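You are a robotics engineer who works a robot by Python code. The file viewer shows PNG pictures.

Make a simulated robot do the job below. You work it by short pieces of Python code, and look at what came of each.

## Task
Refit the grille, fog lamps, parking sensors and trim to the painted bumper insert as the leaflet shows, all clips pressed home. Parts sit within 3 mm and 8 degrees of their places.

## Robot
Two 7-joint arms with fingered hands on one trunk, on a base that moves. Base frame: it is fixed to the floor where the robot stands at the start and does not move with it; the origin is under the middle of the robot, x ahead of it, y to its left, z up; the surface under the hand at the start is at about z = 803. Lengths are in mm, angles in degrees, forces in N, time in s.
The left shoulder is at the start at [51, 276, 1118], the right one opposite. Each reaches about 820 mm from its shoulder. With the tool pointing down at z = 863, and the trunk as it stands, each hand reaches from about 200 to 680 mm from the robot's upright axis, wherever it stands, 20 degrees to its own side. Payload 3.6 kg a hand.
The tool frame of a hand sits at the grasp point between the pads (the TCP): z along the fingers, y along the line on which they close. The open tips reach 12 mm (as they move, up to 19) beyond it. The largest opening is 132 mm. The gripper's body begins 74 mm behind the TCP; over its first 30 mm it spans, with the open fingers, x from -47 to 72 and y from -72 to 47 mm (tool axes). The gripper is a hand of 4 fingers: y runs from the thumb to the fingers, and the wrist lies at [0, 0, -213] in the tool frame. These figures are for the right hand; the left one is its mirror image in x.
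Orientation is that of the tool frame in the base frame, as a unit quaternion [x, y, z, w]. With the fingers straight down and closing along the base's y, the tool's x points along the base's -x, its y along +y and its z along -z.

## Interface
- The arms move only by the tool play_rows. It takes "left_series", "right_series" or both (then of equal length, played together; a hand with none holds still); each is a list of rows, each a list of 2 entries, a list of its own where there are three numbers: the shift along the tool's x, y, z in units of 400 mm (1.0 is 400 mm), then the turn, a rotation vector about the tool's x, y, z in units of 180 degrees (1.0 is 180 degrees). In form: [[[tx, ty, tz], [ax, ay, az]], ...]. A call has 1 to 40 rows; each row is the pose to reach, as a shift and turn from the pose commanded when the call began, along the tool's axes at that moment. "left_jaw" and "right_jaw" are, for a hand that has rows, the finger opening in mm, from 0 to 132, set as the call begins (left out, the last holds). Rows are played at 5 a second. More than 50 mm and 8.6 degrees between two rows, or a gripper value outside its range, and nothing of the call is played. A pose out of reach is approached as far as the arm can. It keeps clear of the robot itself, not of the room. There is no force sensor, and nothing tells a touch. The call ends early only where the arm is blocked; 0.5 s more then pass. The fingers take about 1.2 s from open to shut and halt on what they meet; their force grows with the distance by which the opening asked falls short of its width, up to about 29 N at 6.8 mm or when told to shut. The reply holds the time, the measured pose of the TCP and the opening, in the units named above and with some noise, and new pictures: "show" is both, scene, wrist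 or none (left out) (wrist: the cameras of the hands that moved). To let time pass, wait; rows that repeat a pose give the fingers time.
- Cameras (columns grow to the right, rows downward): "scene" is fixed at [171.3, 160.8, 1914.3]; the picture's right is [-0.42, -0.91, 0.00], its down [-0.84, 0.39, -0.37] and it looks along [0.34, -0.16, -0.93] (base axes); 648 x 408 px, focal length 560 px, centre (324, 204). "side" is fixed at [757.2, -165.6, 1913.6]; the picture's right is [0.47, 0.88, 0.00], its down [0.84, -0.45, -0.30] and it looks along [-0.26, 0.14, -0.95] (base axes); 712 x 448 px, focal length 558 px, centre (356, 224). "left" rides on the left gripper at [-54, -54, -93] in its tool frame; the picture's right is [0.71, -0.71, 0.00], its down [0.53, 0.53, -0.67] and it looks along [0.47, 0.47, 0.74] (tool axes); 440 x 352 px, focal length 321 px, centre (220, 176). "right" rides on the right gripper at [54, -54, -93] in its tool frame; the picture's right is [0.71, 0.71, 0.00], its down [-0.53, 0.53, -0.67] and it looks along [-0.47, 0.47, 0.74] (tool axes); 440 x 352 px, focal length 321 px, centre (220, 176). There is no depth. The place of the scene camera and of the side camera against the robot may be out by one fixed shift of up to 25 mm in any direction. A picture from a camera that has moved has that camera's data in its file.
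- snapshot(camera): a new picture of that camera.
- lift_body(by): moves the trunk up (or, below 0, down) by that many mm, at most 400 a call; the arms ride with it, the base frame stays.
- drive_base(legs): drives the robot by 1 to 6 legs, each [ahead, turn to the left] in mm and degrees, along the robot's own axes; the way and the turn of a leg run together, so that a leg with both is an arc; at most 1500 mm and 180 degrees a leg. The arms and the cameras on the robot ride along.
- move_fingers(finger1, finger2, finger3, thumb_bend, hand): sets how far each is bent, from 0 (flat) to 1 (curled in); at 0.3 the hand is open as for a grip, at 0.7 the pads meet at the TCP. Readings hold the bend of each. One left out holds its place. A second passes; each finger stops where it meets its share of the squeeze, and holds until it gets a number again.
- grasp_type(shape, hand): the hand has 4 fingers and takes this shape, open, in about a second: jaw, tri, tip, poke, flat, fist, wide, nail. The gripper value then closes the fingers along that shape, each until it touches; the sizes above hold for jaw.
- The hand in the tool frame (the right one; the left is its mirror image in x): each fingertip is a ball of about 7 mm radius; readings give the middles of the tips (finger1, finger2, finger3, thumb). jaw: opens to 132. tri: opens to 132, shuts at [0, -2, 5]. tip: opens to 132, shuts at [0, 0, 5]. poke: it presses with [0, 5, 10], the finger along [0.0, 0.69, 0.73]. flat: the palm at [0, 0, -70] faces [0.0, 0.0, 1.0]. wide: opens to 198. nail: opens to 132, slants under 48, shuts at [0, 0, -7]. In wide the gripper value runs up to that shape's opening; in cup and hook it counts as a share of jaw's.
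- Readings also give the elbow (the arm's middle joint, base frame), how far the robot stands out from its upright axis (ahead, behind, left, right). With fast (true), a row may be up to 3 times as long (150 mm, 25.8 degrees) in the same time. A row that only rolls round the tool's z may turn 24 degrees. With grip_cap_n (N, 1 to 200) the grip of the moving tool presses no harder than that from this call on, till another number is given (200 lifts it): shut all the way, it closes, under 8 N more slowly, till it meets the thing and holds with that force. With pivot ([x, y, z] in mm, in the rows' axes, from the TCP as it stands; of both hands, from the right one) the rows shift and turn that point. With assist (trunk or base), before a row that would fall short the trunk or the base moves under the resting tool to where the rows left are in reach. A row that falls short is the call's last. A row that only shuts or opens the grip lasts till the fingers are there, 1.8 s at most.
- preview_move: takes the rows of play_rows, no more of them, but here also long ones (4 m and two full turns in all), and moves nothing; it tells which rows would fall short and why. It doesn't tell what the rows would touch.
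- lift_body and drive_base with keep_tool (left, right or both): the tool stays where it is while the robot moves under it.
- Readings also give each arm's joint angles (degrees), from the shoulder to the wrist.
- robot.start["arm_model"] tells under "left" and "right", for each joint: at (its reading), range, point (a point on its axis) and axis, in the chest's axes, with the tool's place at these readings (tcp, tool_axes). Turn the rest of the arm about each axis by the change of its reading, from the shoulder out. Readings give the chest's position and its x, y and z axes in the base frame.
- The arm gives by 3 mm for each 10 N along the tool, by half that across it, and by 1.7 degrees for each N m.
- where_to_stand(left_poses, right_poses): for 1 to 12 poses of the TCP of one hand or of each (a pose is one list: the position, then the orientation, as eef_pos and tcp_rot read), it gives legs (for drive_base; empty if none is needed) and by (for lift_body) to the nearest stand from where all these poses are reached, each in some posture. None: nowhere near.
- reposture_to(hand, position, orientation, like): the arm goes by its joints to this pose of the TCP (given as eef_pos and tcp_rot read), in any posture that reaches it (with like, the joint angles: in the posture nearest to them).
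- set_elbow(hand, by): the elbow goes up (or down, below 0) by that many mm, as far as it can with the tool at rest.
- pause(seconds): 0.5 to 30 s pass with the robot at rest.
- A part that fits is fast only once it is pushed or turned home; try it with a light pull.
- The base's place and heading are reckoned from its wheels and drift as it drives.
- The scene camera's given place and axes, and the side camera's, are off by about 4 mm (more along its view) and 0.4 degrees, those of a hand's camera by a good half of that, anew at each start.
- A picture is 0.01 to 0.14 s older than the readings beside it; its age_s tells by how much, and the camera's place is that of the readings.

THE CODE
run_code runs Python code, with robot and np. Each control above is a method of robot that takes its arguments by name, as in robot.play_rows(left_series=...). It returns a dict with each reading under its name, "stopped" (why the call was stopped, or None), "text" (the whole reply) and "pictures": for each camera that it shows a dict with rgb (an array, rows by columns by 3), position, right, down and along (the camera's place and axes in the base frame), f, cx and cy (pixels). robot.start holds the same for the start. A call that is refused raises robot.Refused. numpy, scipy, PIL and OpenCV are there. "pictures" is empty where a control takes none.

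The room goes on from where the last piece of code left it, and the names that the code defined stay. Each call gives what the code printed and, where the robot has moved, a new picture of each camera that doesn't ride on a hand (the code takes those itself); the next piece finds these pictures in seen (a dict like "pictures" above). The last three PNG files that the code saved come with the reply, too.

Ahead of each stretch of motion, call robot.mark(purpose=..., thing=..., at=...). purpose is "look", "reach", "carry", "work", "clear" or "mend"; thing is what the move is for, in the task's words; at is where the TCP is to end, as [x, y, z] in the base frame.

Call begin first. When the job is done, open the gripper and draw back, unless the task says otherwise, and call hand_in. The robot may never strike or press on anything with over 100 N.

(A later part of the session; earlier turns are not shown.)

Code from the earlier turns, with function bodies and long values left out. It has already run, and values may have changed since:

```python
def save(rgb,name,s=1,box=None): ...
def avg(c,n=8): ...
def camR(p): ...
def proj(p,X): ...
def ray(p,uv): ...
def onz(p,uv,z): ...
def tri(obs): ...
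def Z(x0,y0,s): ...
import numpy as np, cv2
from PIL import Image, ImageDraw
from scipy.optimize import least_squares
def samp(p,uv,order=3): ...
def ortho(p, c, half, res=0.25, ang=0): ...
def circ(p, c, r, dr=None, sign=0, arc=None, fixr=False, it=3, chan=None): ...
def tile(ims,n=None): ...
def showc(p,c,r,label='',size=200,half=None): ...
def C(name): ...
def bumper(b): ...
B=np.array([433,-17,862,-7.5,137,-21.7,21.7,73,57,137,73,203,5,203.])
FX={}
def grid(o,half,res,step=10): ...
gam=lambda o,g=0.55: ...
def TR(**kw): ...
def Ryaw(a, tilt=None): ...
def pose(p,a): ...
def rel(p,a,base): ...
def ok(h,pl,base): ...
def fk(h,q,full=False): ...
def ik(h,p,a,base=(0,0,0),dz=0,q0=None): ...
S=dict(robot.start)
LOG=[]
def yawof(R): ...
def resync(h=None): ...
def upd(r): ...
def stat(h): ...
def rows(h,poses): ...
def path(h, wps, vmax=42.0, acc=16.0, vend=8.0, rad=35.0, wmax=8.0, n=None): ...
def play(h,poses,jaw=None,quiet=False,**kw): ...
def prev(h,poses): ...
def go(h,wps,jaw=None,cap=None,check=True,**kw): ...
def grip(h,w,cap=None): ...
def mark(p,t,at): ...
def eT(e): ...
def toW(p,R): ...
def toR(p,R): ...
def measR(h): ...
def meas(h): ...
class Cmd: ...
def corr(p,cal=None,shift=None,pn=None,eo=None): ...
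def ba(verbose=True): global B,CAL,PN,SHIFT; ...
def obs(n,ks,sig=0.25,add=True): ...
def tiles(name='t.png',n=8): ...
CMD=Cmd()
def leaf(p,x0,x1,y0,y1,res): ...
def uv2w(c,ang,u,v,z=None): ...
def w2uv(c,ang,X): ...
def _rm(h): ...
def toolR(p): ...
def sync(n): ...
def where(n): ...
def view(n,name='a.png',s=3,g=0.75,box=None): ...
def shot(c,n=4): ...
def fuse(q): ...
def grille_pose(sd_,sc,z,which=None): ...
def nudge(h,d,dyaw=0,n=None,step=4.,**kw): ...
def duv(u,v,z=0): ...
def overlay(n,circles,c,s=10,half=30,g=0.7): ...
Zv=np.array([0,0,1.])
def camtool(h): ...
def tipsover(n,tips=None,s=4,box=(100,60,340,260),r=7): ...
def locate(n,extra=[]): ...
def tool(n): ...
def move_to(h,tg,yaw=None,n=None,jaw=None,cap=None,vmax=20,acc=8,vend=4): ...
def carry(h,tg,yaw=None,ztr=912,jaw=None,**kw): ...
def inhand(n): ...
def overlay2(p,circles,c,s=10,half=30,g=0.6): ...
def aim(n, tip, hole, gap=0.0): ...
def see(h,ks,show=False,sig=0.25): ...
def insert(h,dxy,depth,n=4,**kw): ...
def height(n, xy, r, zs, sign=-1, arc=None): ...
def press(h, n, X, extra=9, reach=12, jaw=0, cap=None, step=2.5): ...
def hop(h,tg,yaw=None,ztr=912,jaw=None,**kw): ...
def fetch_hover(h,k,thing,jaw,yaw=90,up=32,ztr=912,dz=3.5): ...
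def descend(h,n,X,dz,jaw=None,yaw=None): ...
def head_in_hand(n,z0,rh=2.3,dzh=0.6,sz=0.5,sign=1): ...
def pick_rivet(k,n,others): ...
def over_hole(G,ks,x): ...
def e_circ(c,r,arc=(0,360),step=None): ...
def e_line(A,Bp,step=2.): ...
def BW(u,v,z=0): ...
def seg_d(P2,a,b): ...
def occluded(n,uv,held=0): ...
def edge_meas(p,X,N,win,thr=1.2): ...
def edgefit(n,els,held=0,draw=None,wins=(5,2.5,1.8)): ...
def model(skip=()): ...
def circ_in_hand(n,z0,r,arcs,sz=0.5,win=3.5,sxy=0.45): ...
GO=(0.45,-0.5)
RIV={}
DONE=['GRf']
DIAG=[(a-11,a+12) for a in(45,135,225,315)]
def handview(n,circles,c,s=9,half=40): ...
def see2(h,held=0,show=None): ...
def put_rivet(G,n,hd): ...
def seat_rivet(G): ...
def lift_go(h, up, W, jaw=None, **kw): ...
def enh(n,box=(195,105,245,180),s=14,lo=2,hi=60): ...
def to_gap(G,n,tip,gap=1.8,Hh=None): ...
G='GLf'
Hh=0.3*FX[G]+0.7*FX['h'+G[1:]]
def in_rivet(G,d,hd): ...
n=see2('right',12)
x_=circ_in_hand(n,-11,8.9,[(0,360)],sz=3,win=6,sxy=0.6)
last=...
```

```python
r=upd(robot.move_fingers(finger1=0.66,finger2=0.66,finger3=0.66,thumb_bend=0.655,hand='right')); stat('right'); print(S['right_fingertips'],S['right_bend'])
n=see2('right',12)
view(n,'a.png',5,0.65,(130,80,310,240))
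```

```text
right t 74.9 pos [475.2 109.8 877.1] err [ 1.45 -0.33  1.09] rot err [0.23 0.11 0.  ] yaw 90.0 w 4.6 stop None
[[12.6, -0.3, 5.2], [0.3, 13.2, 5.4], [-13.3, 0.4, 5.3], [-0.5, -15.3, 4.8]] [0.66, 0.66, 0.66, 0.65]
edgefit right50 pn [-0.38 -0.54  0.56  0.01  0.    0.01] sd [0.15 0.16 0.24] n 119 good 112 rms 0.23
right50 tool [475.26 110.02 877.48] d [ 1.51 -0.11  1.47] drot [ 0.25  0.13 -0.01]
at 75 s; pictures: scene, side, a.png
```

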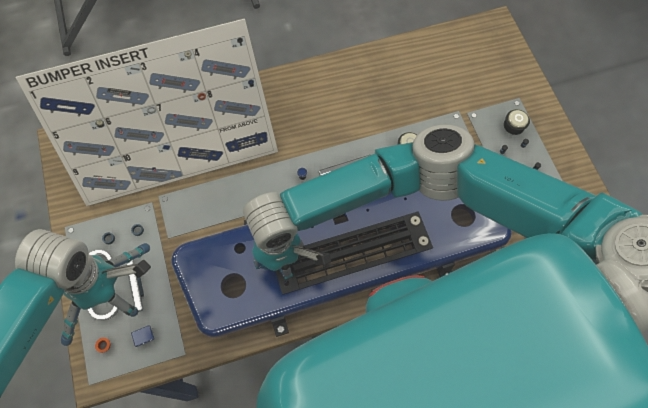

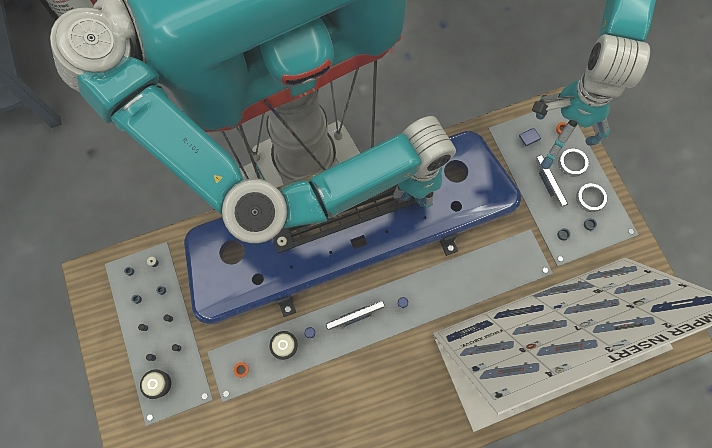

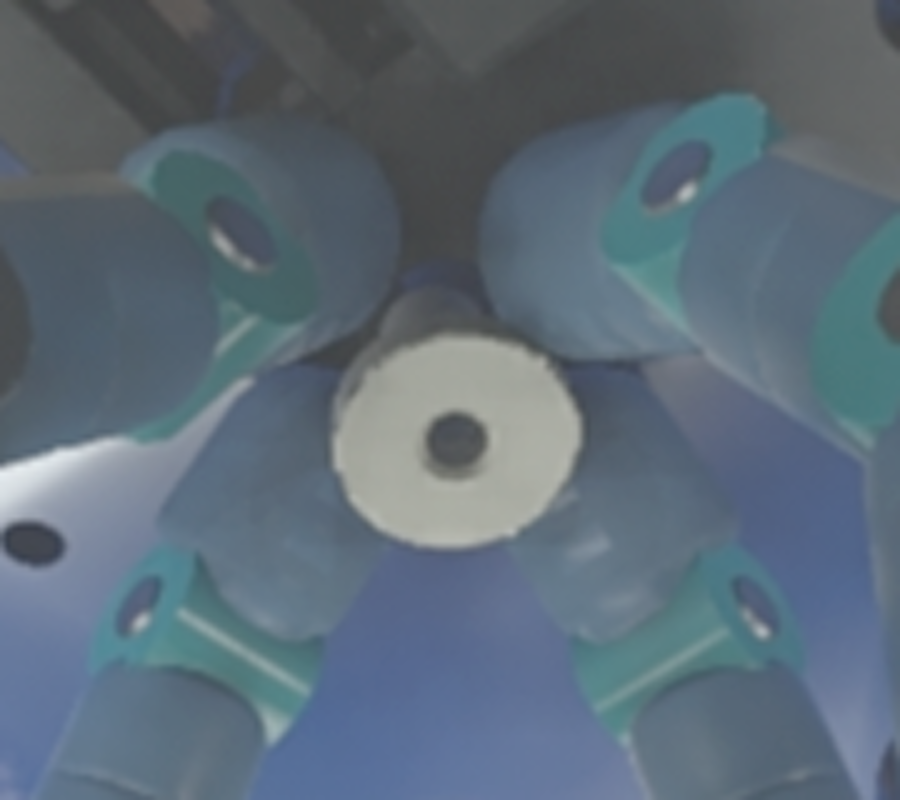

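```python
def ring3(c,ax,r,n=72):
    ax=np.array(ax,float); ax/=np.linalg.norm(ax); a=np.cross(ax,[0,1,0]); a/=np.linalg.norm(a); b=np.cross(ax,a); t=np.linspace(0,2*np.pi,n,endpoint=False)
    N=np.outer(np.cos(t),a)+np.outer(np.sin(t),b); return np.array(c)+r*N,N
def draw3(p,rings,c,s=10,half=40,g=0.6):
    im=overlay2(p,[],c,s,half,g); u=proj(p,c); o=np.array([int(u[0]-half),int(u[1]-half)])
    cols=[(255,0,0),(0,255,0),(0,128,255),(255,255,0),(255,0,255),(0,255,255)]
    for i,(cc,ax,r) in enumerate(rings):
        for a in (proj(p,ring3(cc,ax,r,40)[0])-o)*s: cv2.circle(im,(int(a[0]),int(a[1])),1,cols[i%6],-1)
    return im
def fit_ring(q,x0,r,wins=(5,2.5,1.5),prior=None):
    x=np.array(x0,float)
    for w in wins:
        X,N=ring3(x[:3],[x[3],x[4],1],r); U,nv,ok=edge_meas(q,X,N,w)
        def f(y):
            r_=np.sum((proj(q,ring3(y[:3],[y[3],y[4],1],r)[0][ok])-U[ok])*nv[ok],1)/0.25
            return np.r_[0.5*r_/np.sqrt(1+(r_/(w/1.2))**2),(prior(y) if prior else [])]
        x=least_squares(f,x).x
    return x
q=inhand(n); t,R=tool(n); Ht=R.T@(FX[G]-t); print('hole in tool',Ht)
x=fit_ring(q,[2,-1,-6,-0.15,0.1],9.05,prior=lambda y:[(y[2]+6)/1.0]); ax=np.array([x[3],x[4],1]); ax/=np.linalg.norm(ax)
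print(x,np.degrees(np.arccos(ax[2])),'tip',x[:3]+18.7*ax)
Image.fromarray(draw3(q,[(x[:3],ax,9),(x[:3]+18.7*ax,ax,4),(Ht,Zv,4.75),(x[:3]+3.5*ax,ax,9)],x[:3]+8*ax,13,40)).save('a.png')
```

```text
hole in tool [ 0.37 -0.28 12.46]
[ 1.41 -0.48 -6.03 -0.19  0.03] 10.712467139808313 tip [-2.02  0.06 12.34]
at 75 s; pictures: a.png
```

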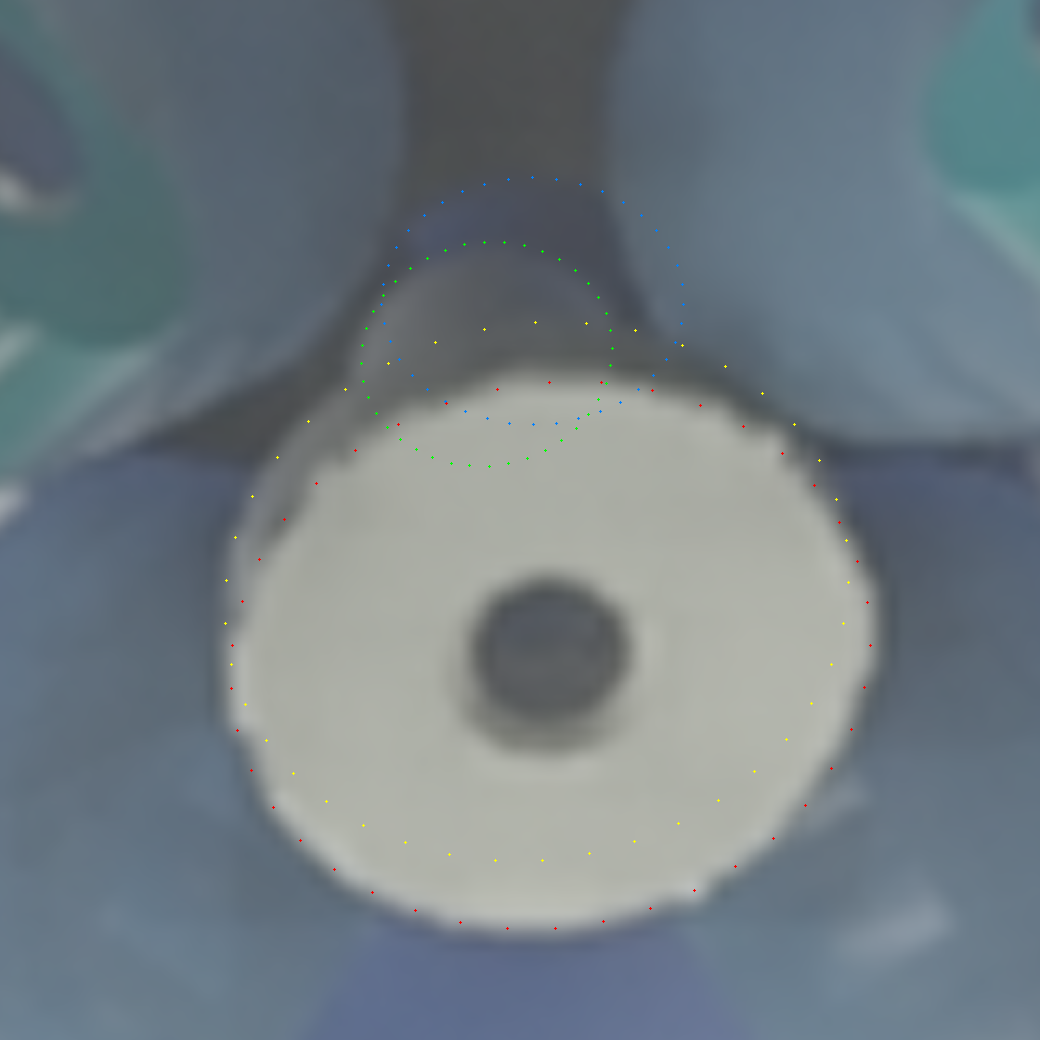

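```python
nudge('right',[0,0,5.0],n=3); print(S['right_fingertips'])
n=see2('right',12)
def rivpose(n,x0,zp,sz=1.0):
    q=inhand(n); t,R=tool(n); Ht=R.T@(FX[G]-t); print('hole in tool',Ht)
    x=fit_ring(q,x0,9.05,prior=lambda y:[(y[2]-zp)/sz]); ax=np.array([x[3],x[4],1]); ax/=np.linalg.norm(ax)
    print(x,np.degrees(np.arccos(ax[2])),'tip',x[:3]+18.7*ax)
    Image.fromarray(draw3(q,[(x[:3],ax,9),(x[:3]+18.7*ax,ax,4),(Ht,Zv,4.75),(x[:3]+3.5*ax,ax,9)],x[:3]+8*ax,13,40)).save('a.png')
    return x,x[:3]+18.7*ax
x,tp=rivpose(n,[0.3,-0.5,-4,-0.08,0.0],-4)
```

```text
right t 75.6 pos [475.9 111.1 881.6] err [2.15 0.97 0.59] rot err [0.23 0.11 0.  ] yaw 90.0 w 4.5 stop None
[[12.6, -0.3, 5.2], [0.3, 13.2, 5.4], [-13.3, 0.4, 5.3], [-0.5, -15.3, 4.8]]
edgefit right51 pn [-0.12 -0.4  -0.03 -0.01  0.02 -0.  ] sd [0.15 0.16 0.25] n 120 good 109 rms 0.24
right51 tool [475.62 110.82 881.75] d [1.87 0.69 0.74] drot [0.21 0.11 0.02]
hole in tool [ 0.72 -1.08 16.73]
[-0.5  -0.91 -3.46 -0.13  0.03] 7.665943214545884 tip [-2.93 -0.34 15.08]
at 76 s; pictures: scene, side, a.png
```

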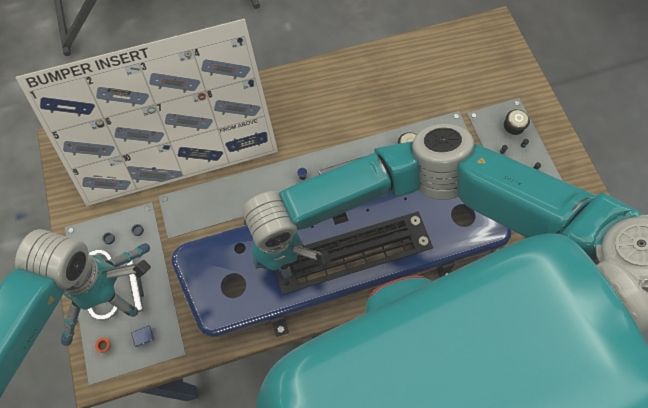

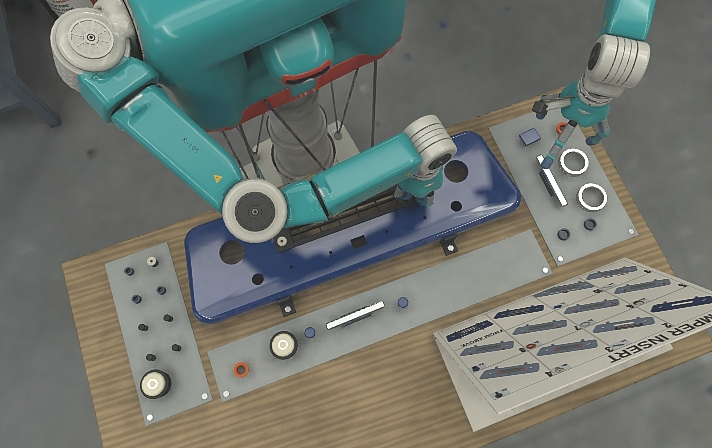

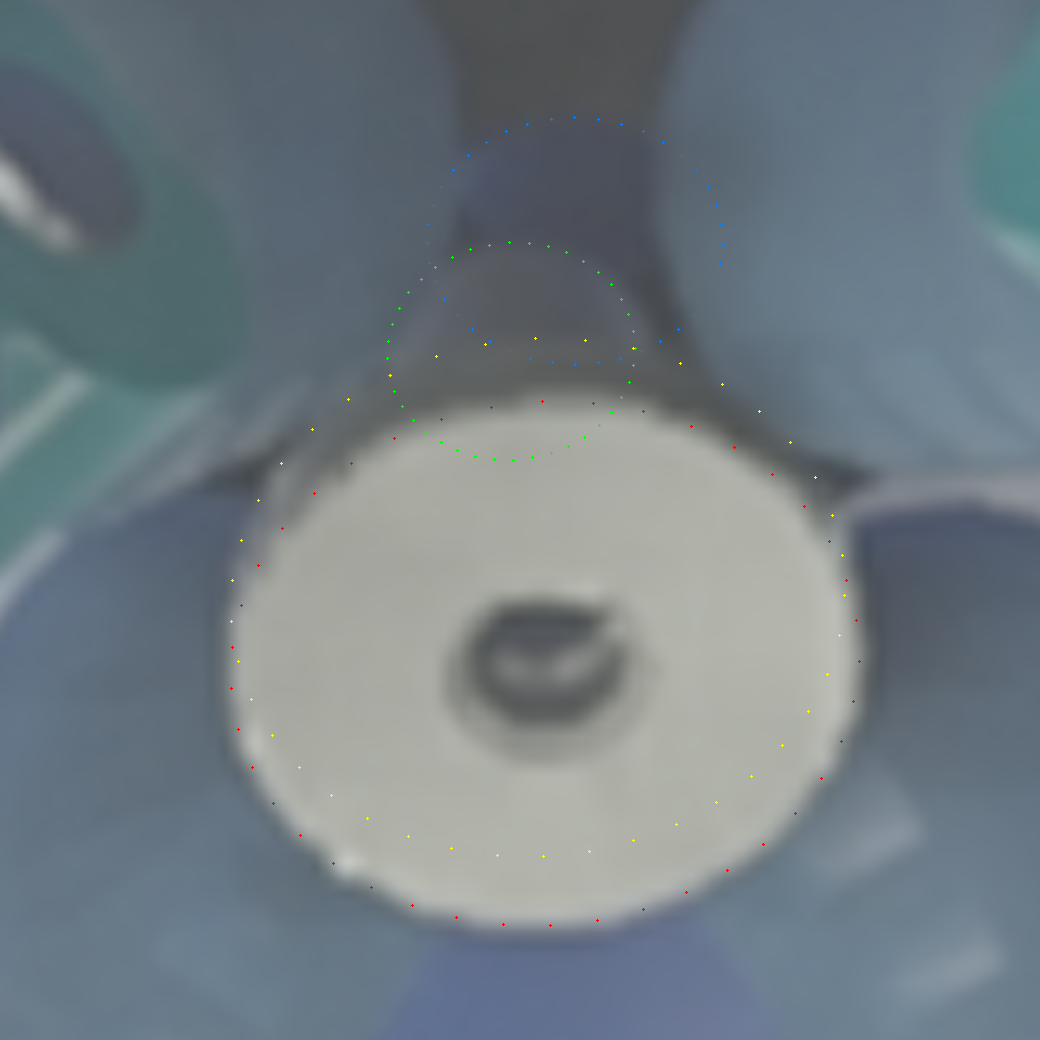

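```python
tp=np.array([-2.75,-0.15,15.1])
d=aim(n,tp,FX[G],1.4)
nudge('right',d,n=2)
n=see2('right',12)
x,tp2=rivpose(n,x,-3.5); aim(n,tp2+[0.15,0.15,0],FX[G],0)
```

```text
aim [-3.48 -0.93 -0.23]
right t 76.4 pos [471.9 108.8 882.9] err [ 1.63 -0.4   2.12] rot err [0.23 0.11 0.  ] yaw 90.0 w 4.5 stop None
edgefit right52 pn [-0.13  0.16 -0.12 -0.02  0.06 -0.  ] sd [0.15 0.16 0.23] n 120 good 120 rms 0.25
right52 tool [472.35 109.18 882.62] d [ 2.07 -0.02  1.84] drot [ 0.23  0.15 -0.02]
hole in tool [-2.56  0.55 17.6 ]
[-0.57 -0.85 -3.31 -0.13  0.04] 7.997783209307769 tip [-3.06 -0.09 15.21]
aim [-0.35  0.5  -2.39]
at 76 s; pictures: scene, side, a.png
```

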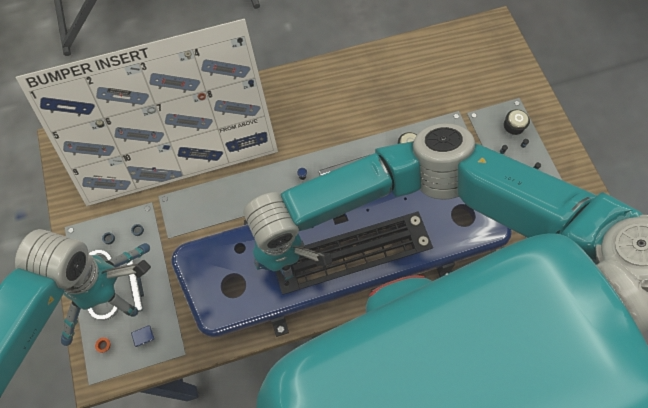

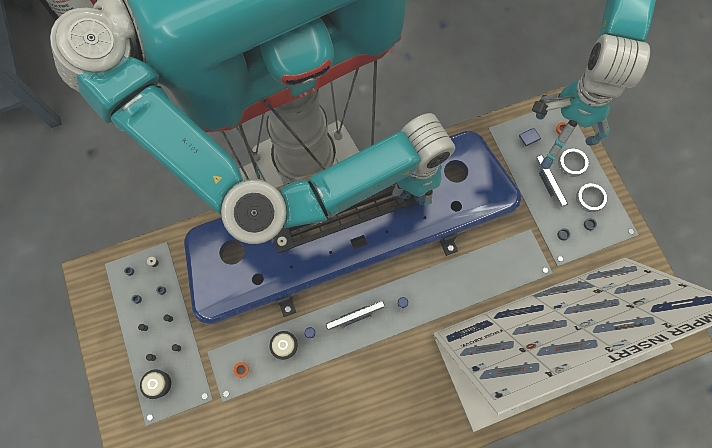

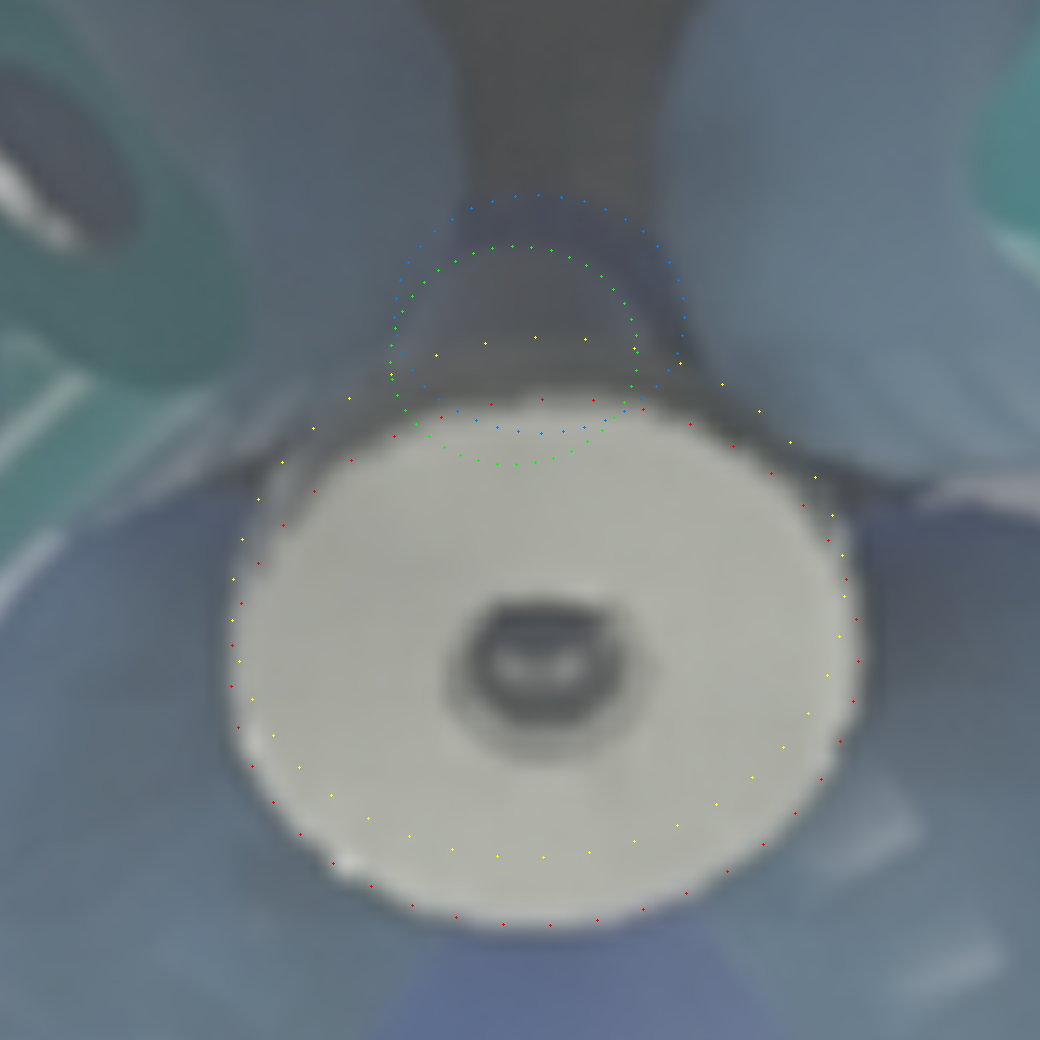

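```python
p0,R0=CMD['right']
play('right',[(p0+np.array(d),R0) for d in([-0.2,0.35,-1.2],[-0.2,0.35,-3],[-0.2,0.35,-4.6],[-0.2,0.35,-4.6],[0.9,0.6,-4.6],[2.0,0.9,-4.6])])
n=see2('right',12); print(S['right_fingertips'])
x,tp2=rivpose(n,[0,-0.7,-3.5,0,0],-3.5)
```

```text
right t 78.0 pos [473.3 111.  878.1] err [1.03 0.9  1.92] rot err [0.11 0.11 0.  ] yaw 90.0 w 4.6 stop None
edgefit right53 pn [ 0.13 -0.61  0.18 -0.01  0.01  0.01] sd [0.16 0.16 0.23] n 119 good 119 rms 0.29
right53 tool [473.65 110.3  877.96] d [1.37 0.2  1.78] drot [0.12 0.14 0.02]
[[12.6, -0.3, 5.2], [0.3, 13.2, 5.4], [-13.3, 0.4, 5.3], [-0.5, -15.3, 4.8]]
hole in tool [-1.25 -0.53 12.94]
[-0.2  -1.03 -3.54 -0.08  0.02] 4.631195672193272 tip [-1.64 -0.57 15.1 ]
at 78 s; pictures: scene, side, a.png
```

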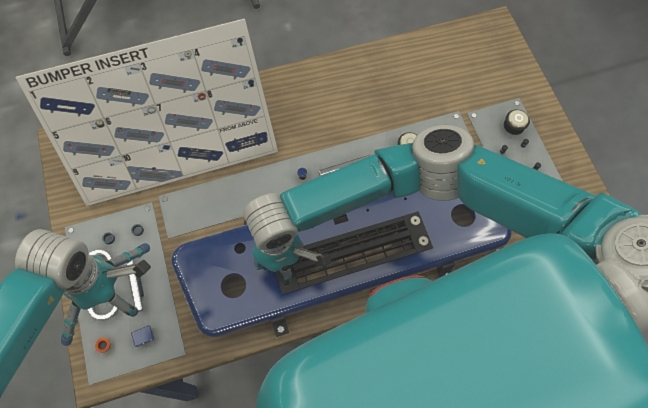

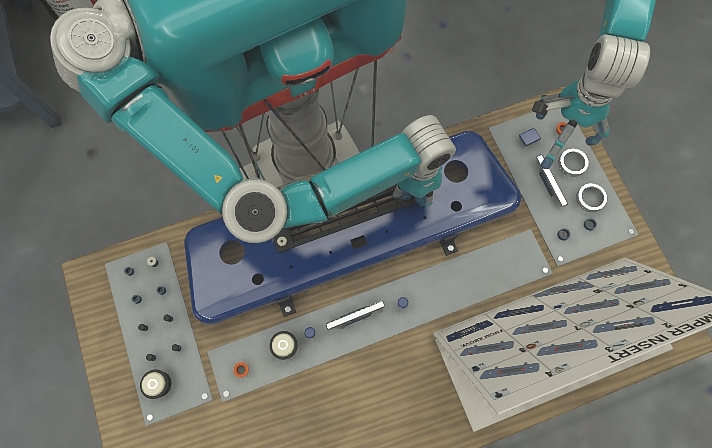

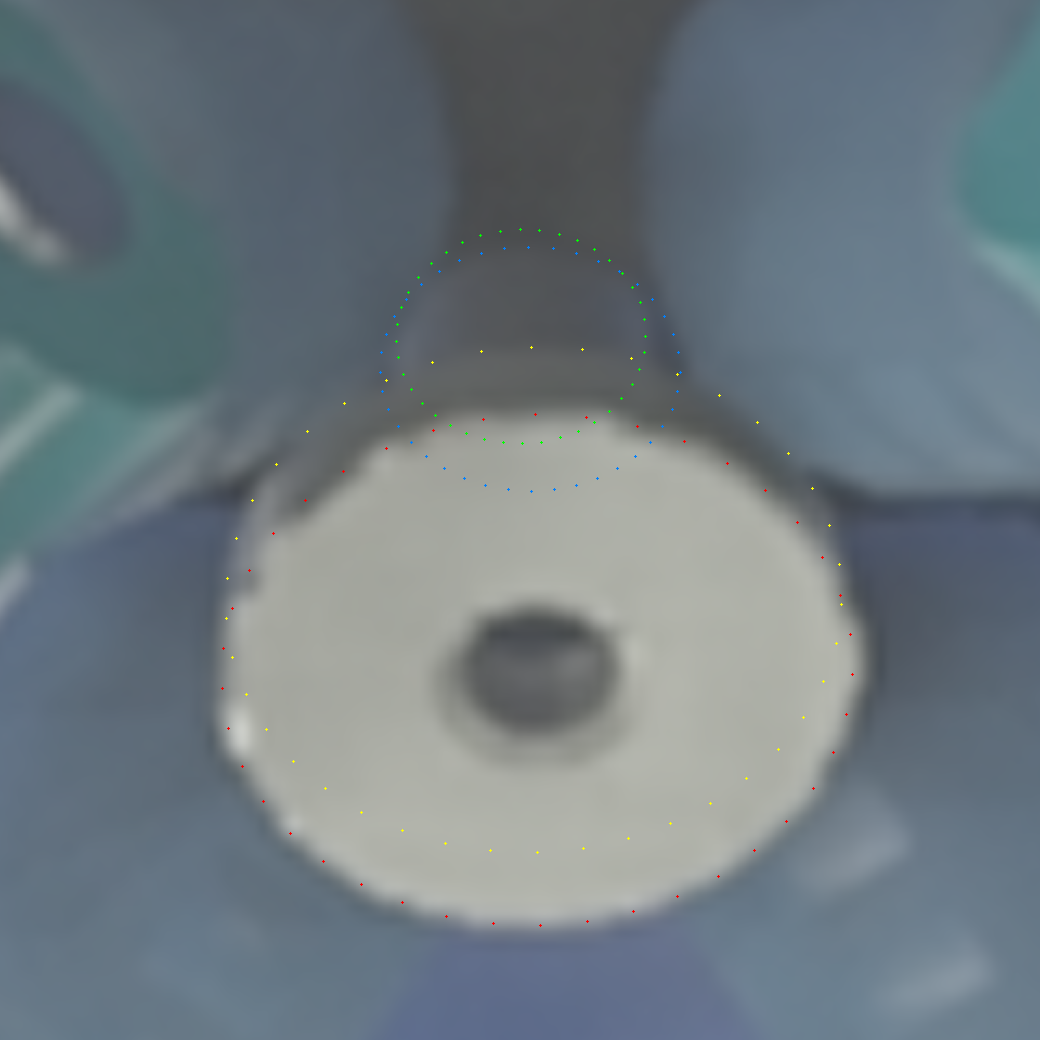

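```python
nudge('right',[1.1,0.3,-0.2],n=1)
r=upd(robot.move_fingers(finger1=0.63,finger2=0.63,finger3=0.63,thumb_bend=0.63,hand='right')); stat('right'); print(S['right_fingertips'])
n=see2('right',14)
view(n,'a.png',5,0.65,(130,80,310,240))
Hh2=0.5*FX[G]+0.5*FX['h'+G[1:]]
z,s_=height(n,Hh2,8.9,np.arange(862,890,0.1)); print(z-B[2],s_)
```

```text
right t 78.5 pos [473.7 111.2 877.9] err [0.33 0.8  1.92] rot err [0.23 0.11 0.  ] yaw 90.0 w 4.6 stop None
right t 79.8 pos [473.8 111.  878. ] err [0.43 0.6  2.02] rot err [0.11 0.11 0.  ] yaw 90.0 w 9.9 stop None
[[18.4, -0.2, 5.0], [0.2, 17.9, 5.3], [-17.6, -0.3, 5.4], [0.0, -16.3, 4.8]]
edgefit right54 pn [ 0.17 -0.63  0.19 -0.01  0.01  0.02] sd [0.16 0.16 0.22] n 118 good 118 rms 0.27
right54 tool [474.15 110.23 877.83] d [ 0.77 -0.17  1.85] drot [0.12 0.11 0.03]
9.277368837532208 66.6
at 80 s; pictures: scene, side, a.png
```

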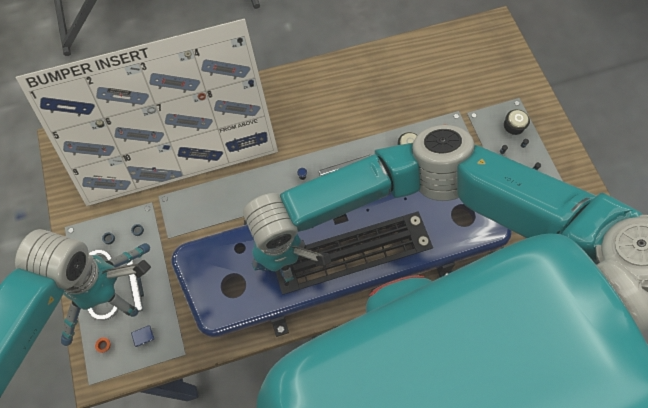

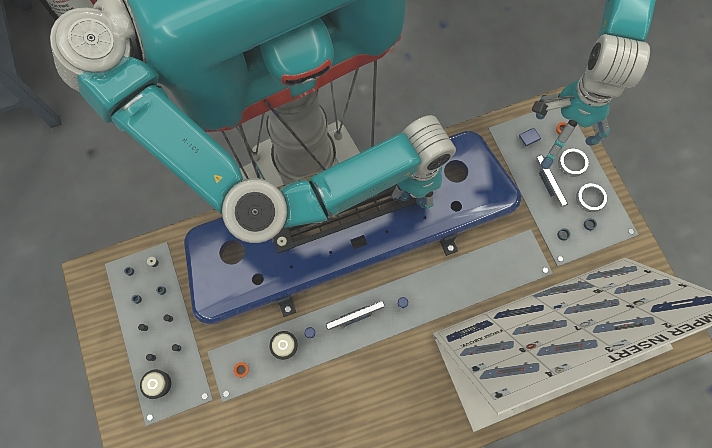

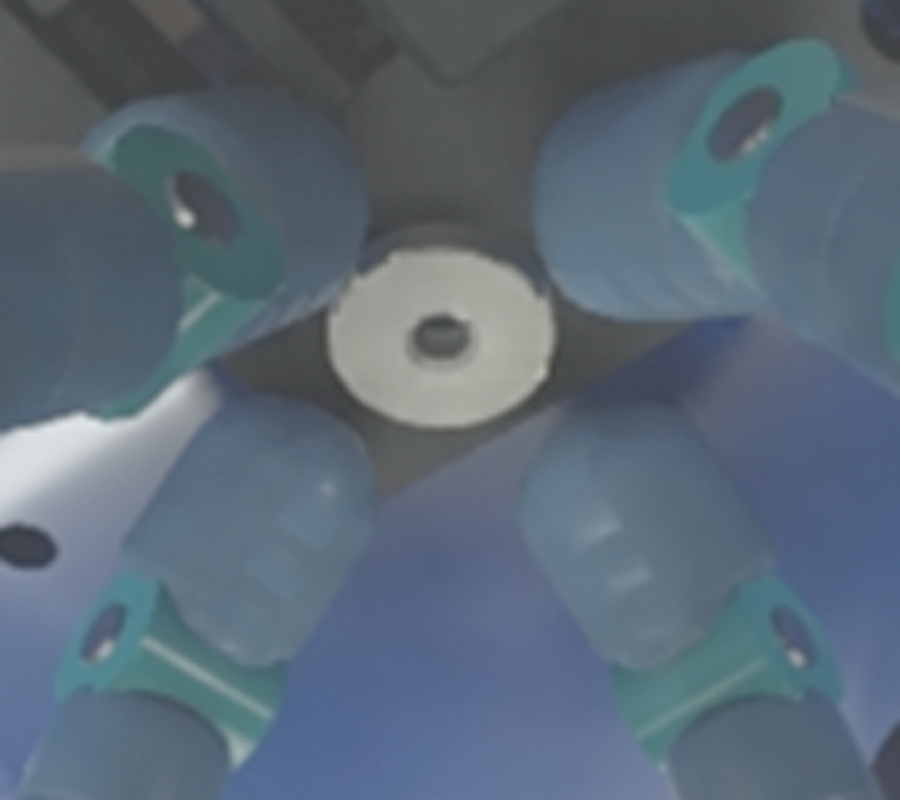

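```python
mark('work','rivet body',FX[G]+[0,0,14])
DONE.append(G)
c,rr,e=circ(C(n),[Hh2[0],Hh2[1],B[2]+8.8],8.9,1.5,-1); print(c-FX['hLf'],rr,e); RIV[G]=c
t,R=tool(n); p0,R0=CMD['right']; d=c-t
play('right',[(p0+[0,0,z],R0) for z in(4,9)])
def press2(h,dxy,L,extra=9,jaw=0,step=2.5,cap=None):
    p0,R0=CMD[h]
    zs=[min(1.0,L/3)]+list(np.linspace(min(1.0,L/3),L,max(2,int(np.ceil(L/5)))+1)[1:])+list(L+np.linspace(0,extra,int(np.ceil(extra/step))+1)[1:])
    r=play(h,[(p0+np.array([dxy[0],dxy[1],0])*min(1,(i+1)/2)-[0,0,z],R0) for i,z in enumerate(zs)],jaw,**({'grip_cap_n':cap} if cap else {})); print(S[h+'_fingertips'])
    if r['stopped']: resync(h)
    return r
press2('right',d,t[2]+9-(c[2]+12),extra=8)
X=FX['riv4']; p0=CMD['right'][0]
W=[([p0[0],p0[1],912],90),([425,-280,905],90),([385,-400,890],90),([X[0]+8,X[1],868],90),(X+[0,0,28],90)]
ps=path('right',W,rad=50,acc=16,vend=6); print(len(ps),prev('right',ps+[(X+[0,0,3],ps[-1][1])])); print(np.array([p for p,R in ps]).round(0).tolist())
```

```text
[ 0.53 -0.08  8.8 ] 8.957022860358798 0.0891322003433819
right t 80.6 pos [473.6 110.5 886.9] err [0.23 0.1  1.92] rot err [0.11 0.11 0.  ] yaw 90.0 w 10.6 stop None
right t 82.5 pos [476.4 110.5 881.5] err [ 2.23  0.16 10.53] rot err [ 0.57 -0.23 -0.11] yaw 89.9 w 2.5 stop None
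[[11.0, 0.3, 4.9], [0.0, 9.1, 5.1], [-8.6, -0.1, 6.8], [0.2, -3.9, 3.5]]
19 every row is in reach
right fingertips at the last pose, as now bent (base frame): [[326.0, -408.0, 820.0], [337.0, -399.0, 820.0], [346.0, -408.0, 819.0], [337.0, -412.0, 821.0]]
[[474.0, 110.0, 887.0], [472.0, 92.0, 908.0], [467.0, 51.0, 911.0], [461.0, 9.0, 910.0], [456.0, -32.0, 909.0], [451.0, -73.0, 909.0], [446.0, -115.0, 908.0], [441.0, -156.0, 907.0], [435.0, -198.0, 906.0], [430.0, -239.0, 906.0], [422.0, -280.0, 904.0], [412.0, -320.0, 900.0], [398.0, -359.0, 895.0], [380.0, -394.0, 887.0], [359.0, -406.0, 875.0], [346.0, -408.0, 866.0], [342.0, -409.0, 861.0], [339.0, -409.0, 855.0], [337.0, -409.0, 850.0]]
at 82 s; pictures: scene, side
```

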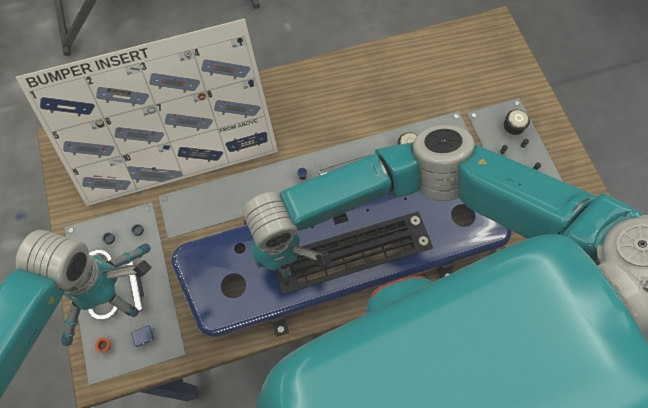

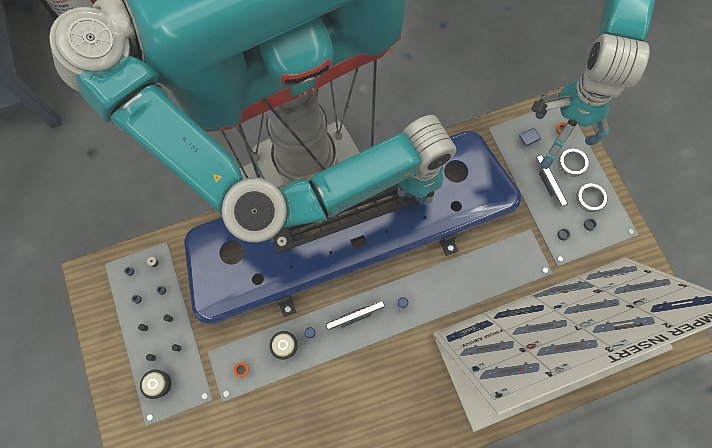

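```python
mark('reach','rivet body',X+[0,0,3.3])
lift_go('right',[14],W,jaw=38,rad=50); print(S['right_joint angles'])
n=see('right',['riv4'],True); view(n,'b.png',2)
x=pick_rivet('riv4',n,[])
G='GLn'; H=FX[G]; p0=CMD['right'][0]
mark('carry','rivet body',H+[0,0,14])
W=[([p0[0]+8,p0[1],870],90),([385,-400,900],90),([425,-280,915],90),([H[0],H[1],915],90),(H+[0,0,30],90)]
lift_go('right',[6,18],W); print(S['right_joint angles'])
n=shot('right',8); im=edgefit(n,model(DONE),10); t,R=where(n)
hd=circ_in_hand(n,x[2]-0.7,8.9,DIAG); Ht=R.T@(H-t); print(Ht)
Image.fromarray(np.hstack([handview(n,[(hd,9),(hd,3.3),(hd+19*Zv,4),(Ht,4.75)],hd+14*Zv,11,40),im])).save('a.png')
```

```text
right t 86.9 pos [ 335.8 -409.1  850. ] err [-1.18 -0.13  0.35] rot err [ 0.34 -0.   -0.11] yaw 89.9 w 37.4 stop None
[22.7, 98.6, -67.8, 139.6, 57.2, -53.9, -30.0]
right55 riv4 d [ 0.05 -0.25] r 8.79 e 0.11 
pn [-0.07  0.19  0.06  0.01  0.    0.  ] res 0.1
right55 tool [ 336.72 -408.96  849.46] d [-0.26  0.   -0.19] drot [ 0.25  0.03 -0.03]
sync right55 tool [ 336.72 -408.96  849.46] d [-0.26  0.   -0.19] drot [ 0.25  0.03 -0.03]
right t 88.3 pos [ 337.  -407.7  825.8] err [0.02 1.27 0.85] rot err [-0.34 -0.11  0.  ] yaw 90.0 w 30.8 stop None
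right56 riv4 d [0.48 0.24] r 8.92 e 0.1 
pn [-0.31 -0.1  -0.22 -0.01  0.01  0.  ] res 0.1
right56 tool [ 336.54 -407.87  824.92] d [-0.44  1.1  -0.03] drot [-0.37 -0.05 -0.04]
in tool [-0.44 -1.08  3.27]
right t 89.7 pos [ 337.3 -408.2  825.8] err [0.32 0.77 0.85] rot err [-0.57 -0.11  0.  ] yaw 90.0 w 12.8 stop None
[[13.3, -0.3, 4.8], [-0.1, 13.0, 3.6], [-11.8, 0.0, 5.2], [-0.1, -12.3, 5.0]]
right t 94.4 pos [434.2 116.1 895.3] err [2.81 0.47 0.28] rot err [-0.   -0.23  0.  ] yaw 90.0 w 12.7 stop None
[70.9, -3.6, -72.9, 84.1, 65.0, -94.0, 7.5]
edgefit right57 pn [-0.44  0.   -0.   -0.01  0.02  0.02] sd [0.23 0.26 0.44] n 45 good 31 rms 0.19
right57 tool [433.47 116.07 895.32] d [2.08 0.43 0.3 ] drot [-0.01 -0.2   0.04]
in hand [0.45 0.39 2.51] mid [0.75 0.35] good 26 of 32
[ 2.18 -0.43 30.29]
at 94 s; pictures: scene, side, t.png, b.png, a.png
```

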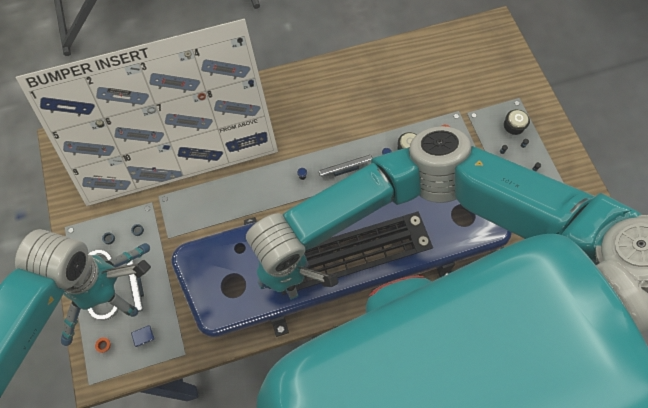

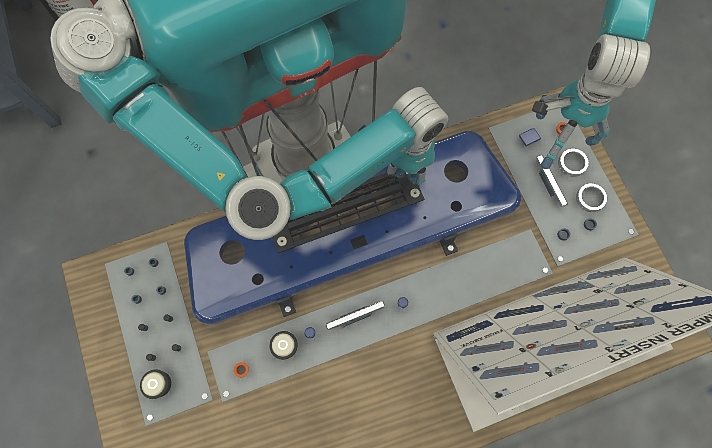

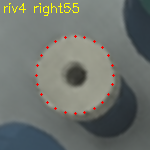

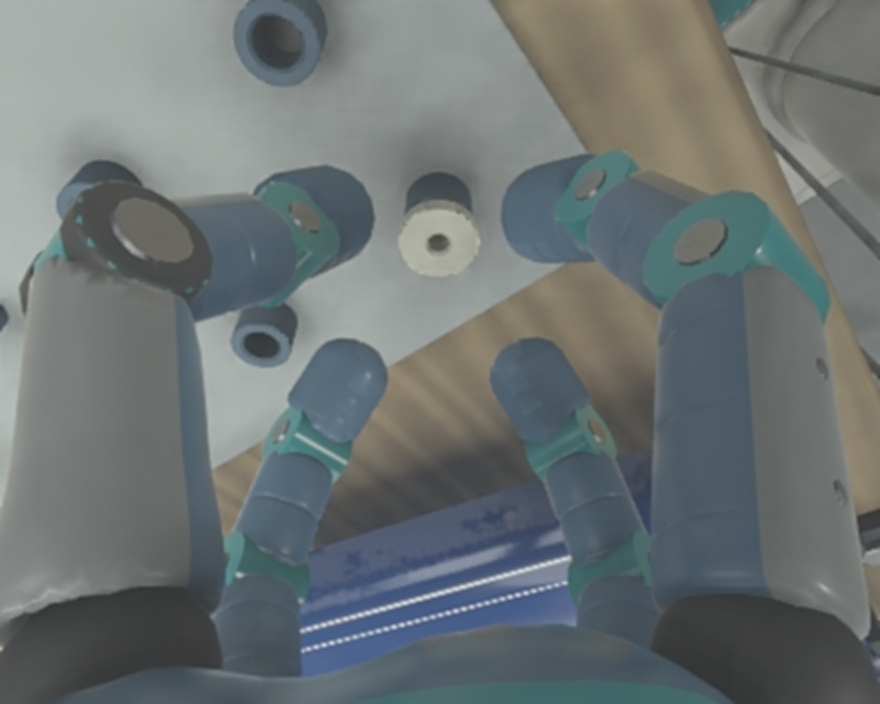

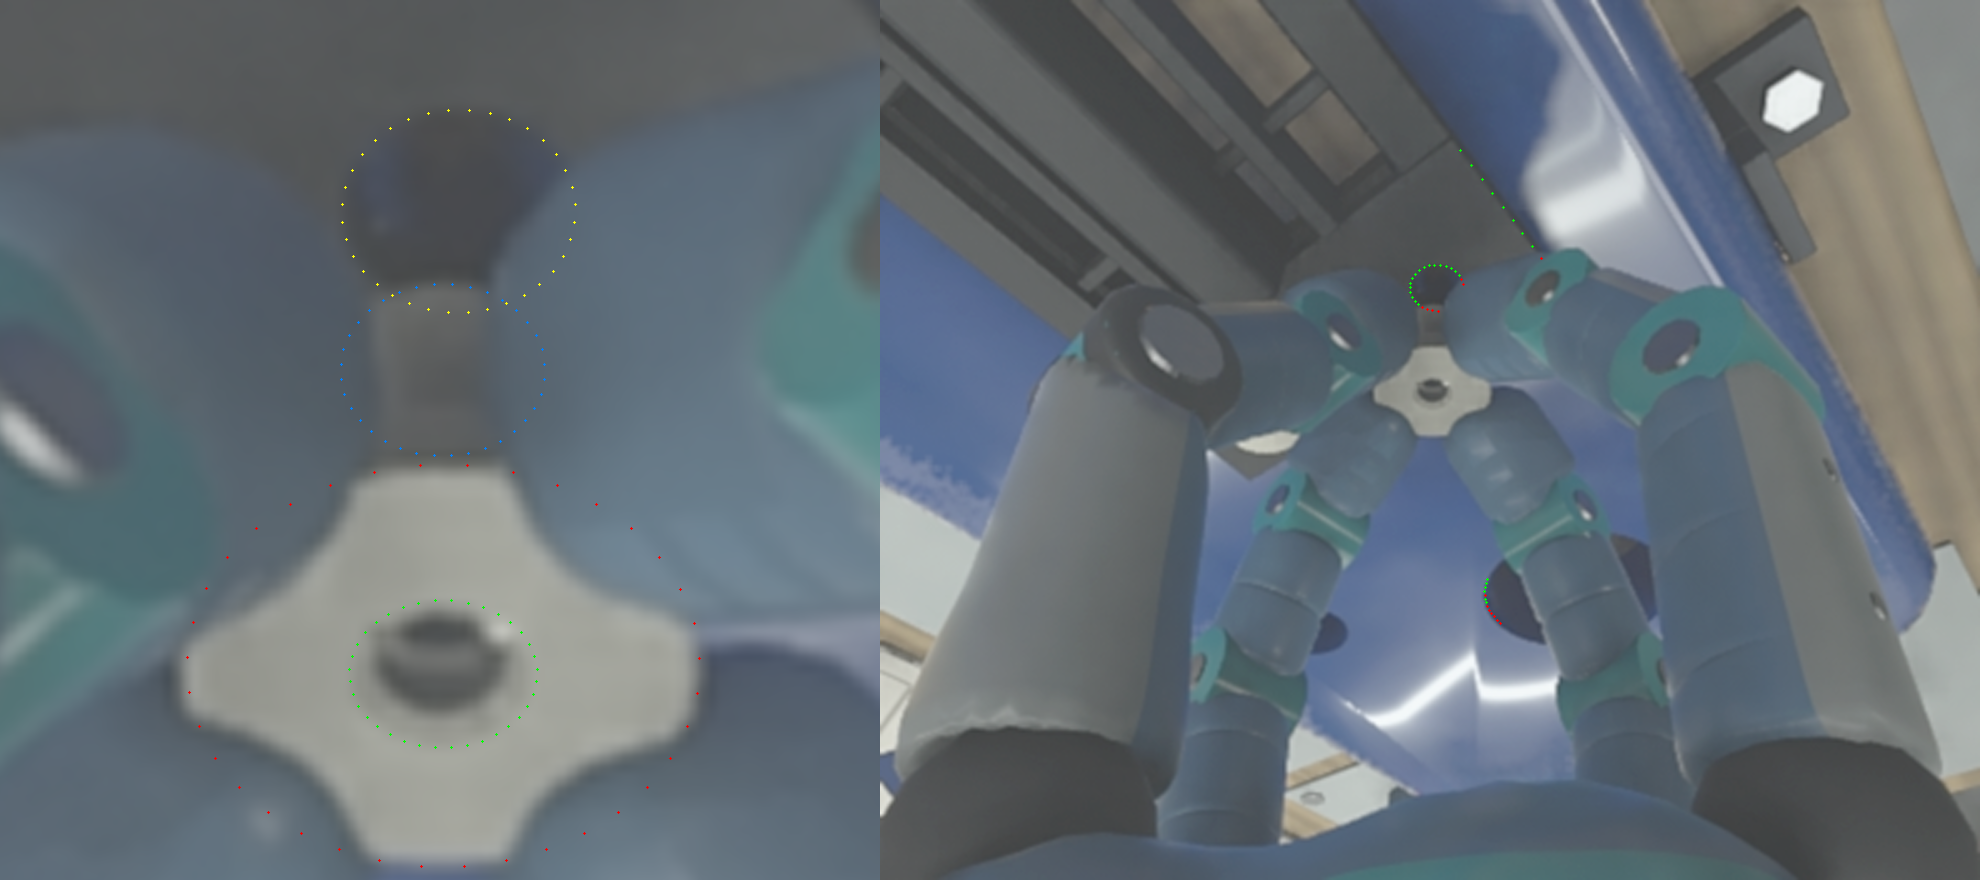

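```python
ims=[grid(gam(ortho(C(m),BW(0,110,5),(50,50),0.125,B[3]),0.55),(50,50),0.125,5) for m in('right42','right57')]
Image.fromarray(tile(ims,2)).save('a.png')
```

```text
at 94 s; pictures: a.png
```

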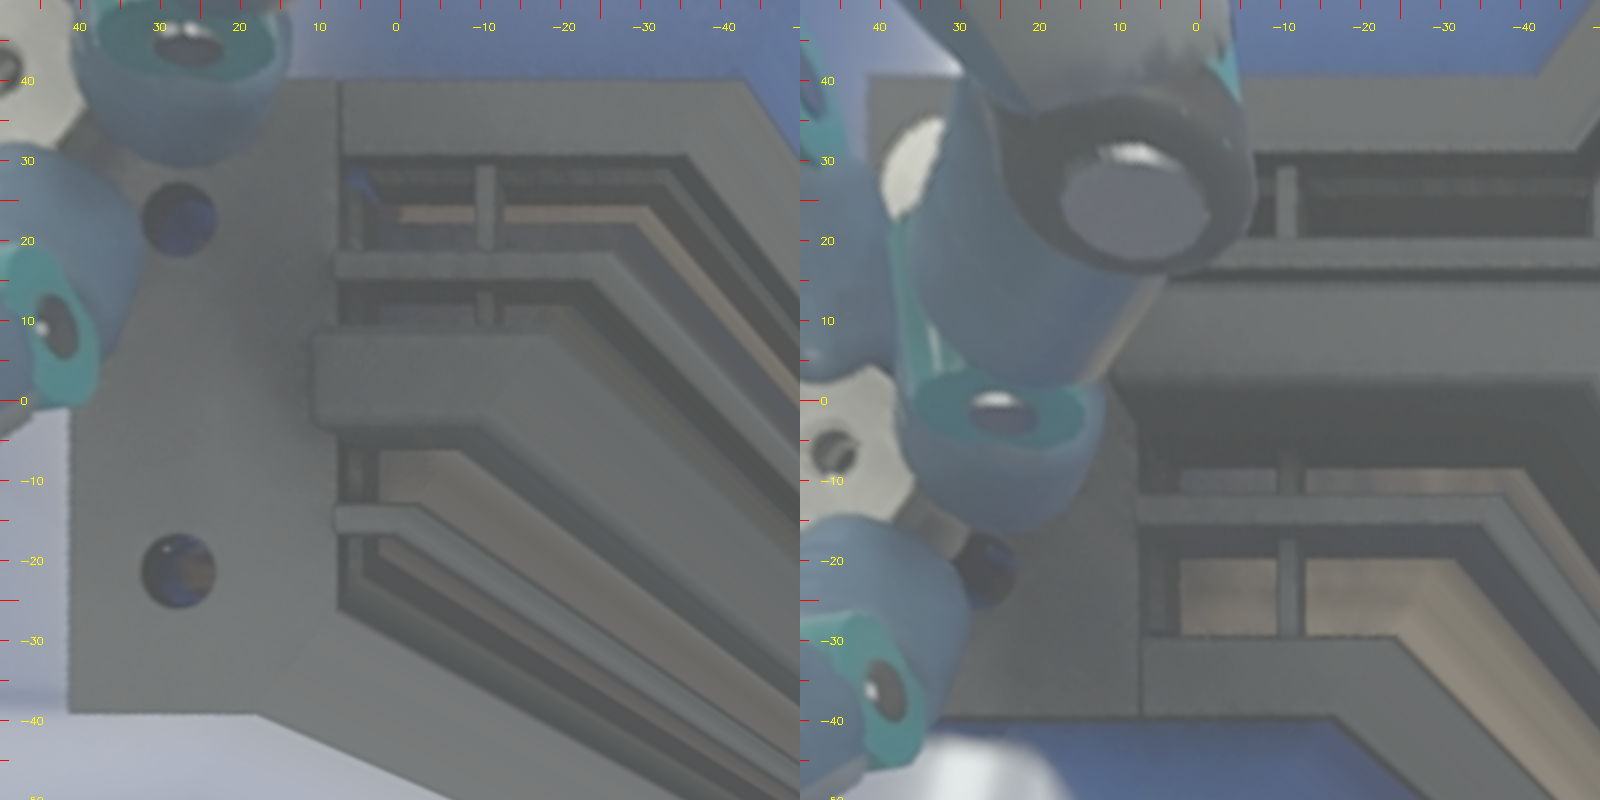

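```python
_model0=model
def model(skip=()):
    E=_model0(skip)
    for u in(-39.9,39.95,30.2,-30.05): E.append(e_line(BW(u+GO[0],-116,4.1),BW(u+GO[0],116,4.1),5.))
    for sg in(-1,1):
        for a,b in((-29,-19),(21,29)): E.append(e_line(BW(a+GO[0],118.1*sg+GO[1],5),BW(b+GO[0],118.1*sg+GO[1],5),2.))
    return E
for m in('right29','right36','right42'): edgefit(m,model([k for k in DONE if k=='GRf' and m!='right29']),10)
im=edgefit(n,model(DONE),10); t,R=where(n); print(R.T@(H-t))
Hh=0.55*FX[G]+0.45*FX['h'+G[1:]]; Hh[2]=FX[G][2]
tip=hd+[-0.1,-0.1,18.9]
n,d=to_gap(G,n,tip,1.6,Hh=Hh)
Image.fromarray(im).save('b.png')
```

```text
edgefit right29 pn [ 0.32 -0.04  0.06 -0.   -0.07 -0.05] sd [0.15 0.13 0.1 ] n 206 good 194 rms 0.15
edgefit right36 pn [-0.07 -0.85  0.22  0.04 -0.05 -0.01] sd [0.18 0.15 0.19] n 135 good 120 rms 0.23
edgefit right42 pn [-0.42 -0.39  0.34  0.    0.04 -0.05] sd [0.16 0.16 0.15] n 183 good 164 rms 0.23
edgefit right57 pn [-0.54  0.22 -0.94  0.02  0.05 -0.02] sd [0.17 0.2  0.25] n 74 good 47 rms 0.17
right57 tool [433.35 116.29 894.38] d [ 1.96  0.65 -0.64] drot [ 0.01 -0.16  0.01]
[ 2.04 -0.66 29.35]
aim [-1.93 -0.77 -6.35]
right t 95.5 pos [431.8 115.7 887.8] err [ 2.34  0.83 -0.87] rot err [-0.   -0.23  0.  ] yaw 90.0 w 12.7 stop None
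edgefit right58 pn [-0.56 -0.69 -0.17  0.03  0.01 -0.04] sd [0.15 0.19 0.24] n 60 good 48 rms 0.16
right58 tool [431.55 115.13 887.36] d [ 2.09  0.26 -1.31] drot [ 0.02 -0.23 -0.02]
aim [-0.16  0.39 -0.93]
at 95 s; pictures: scene, side, a.png, b.png
```

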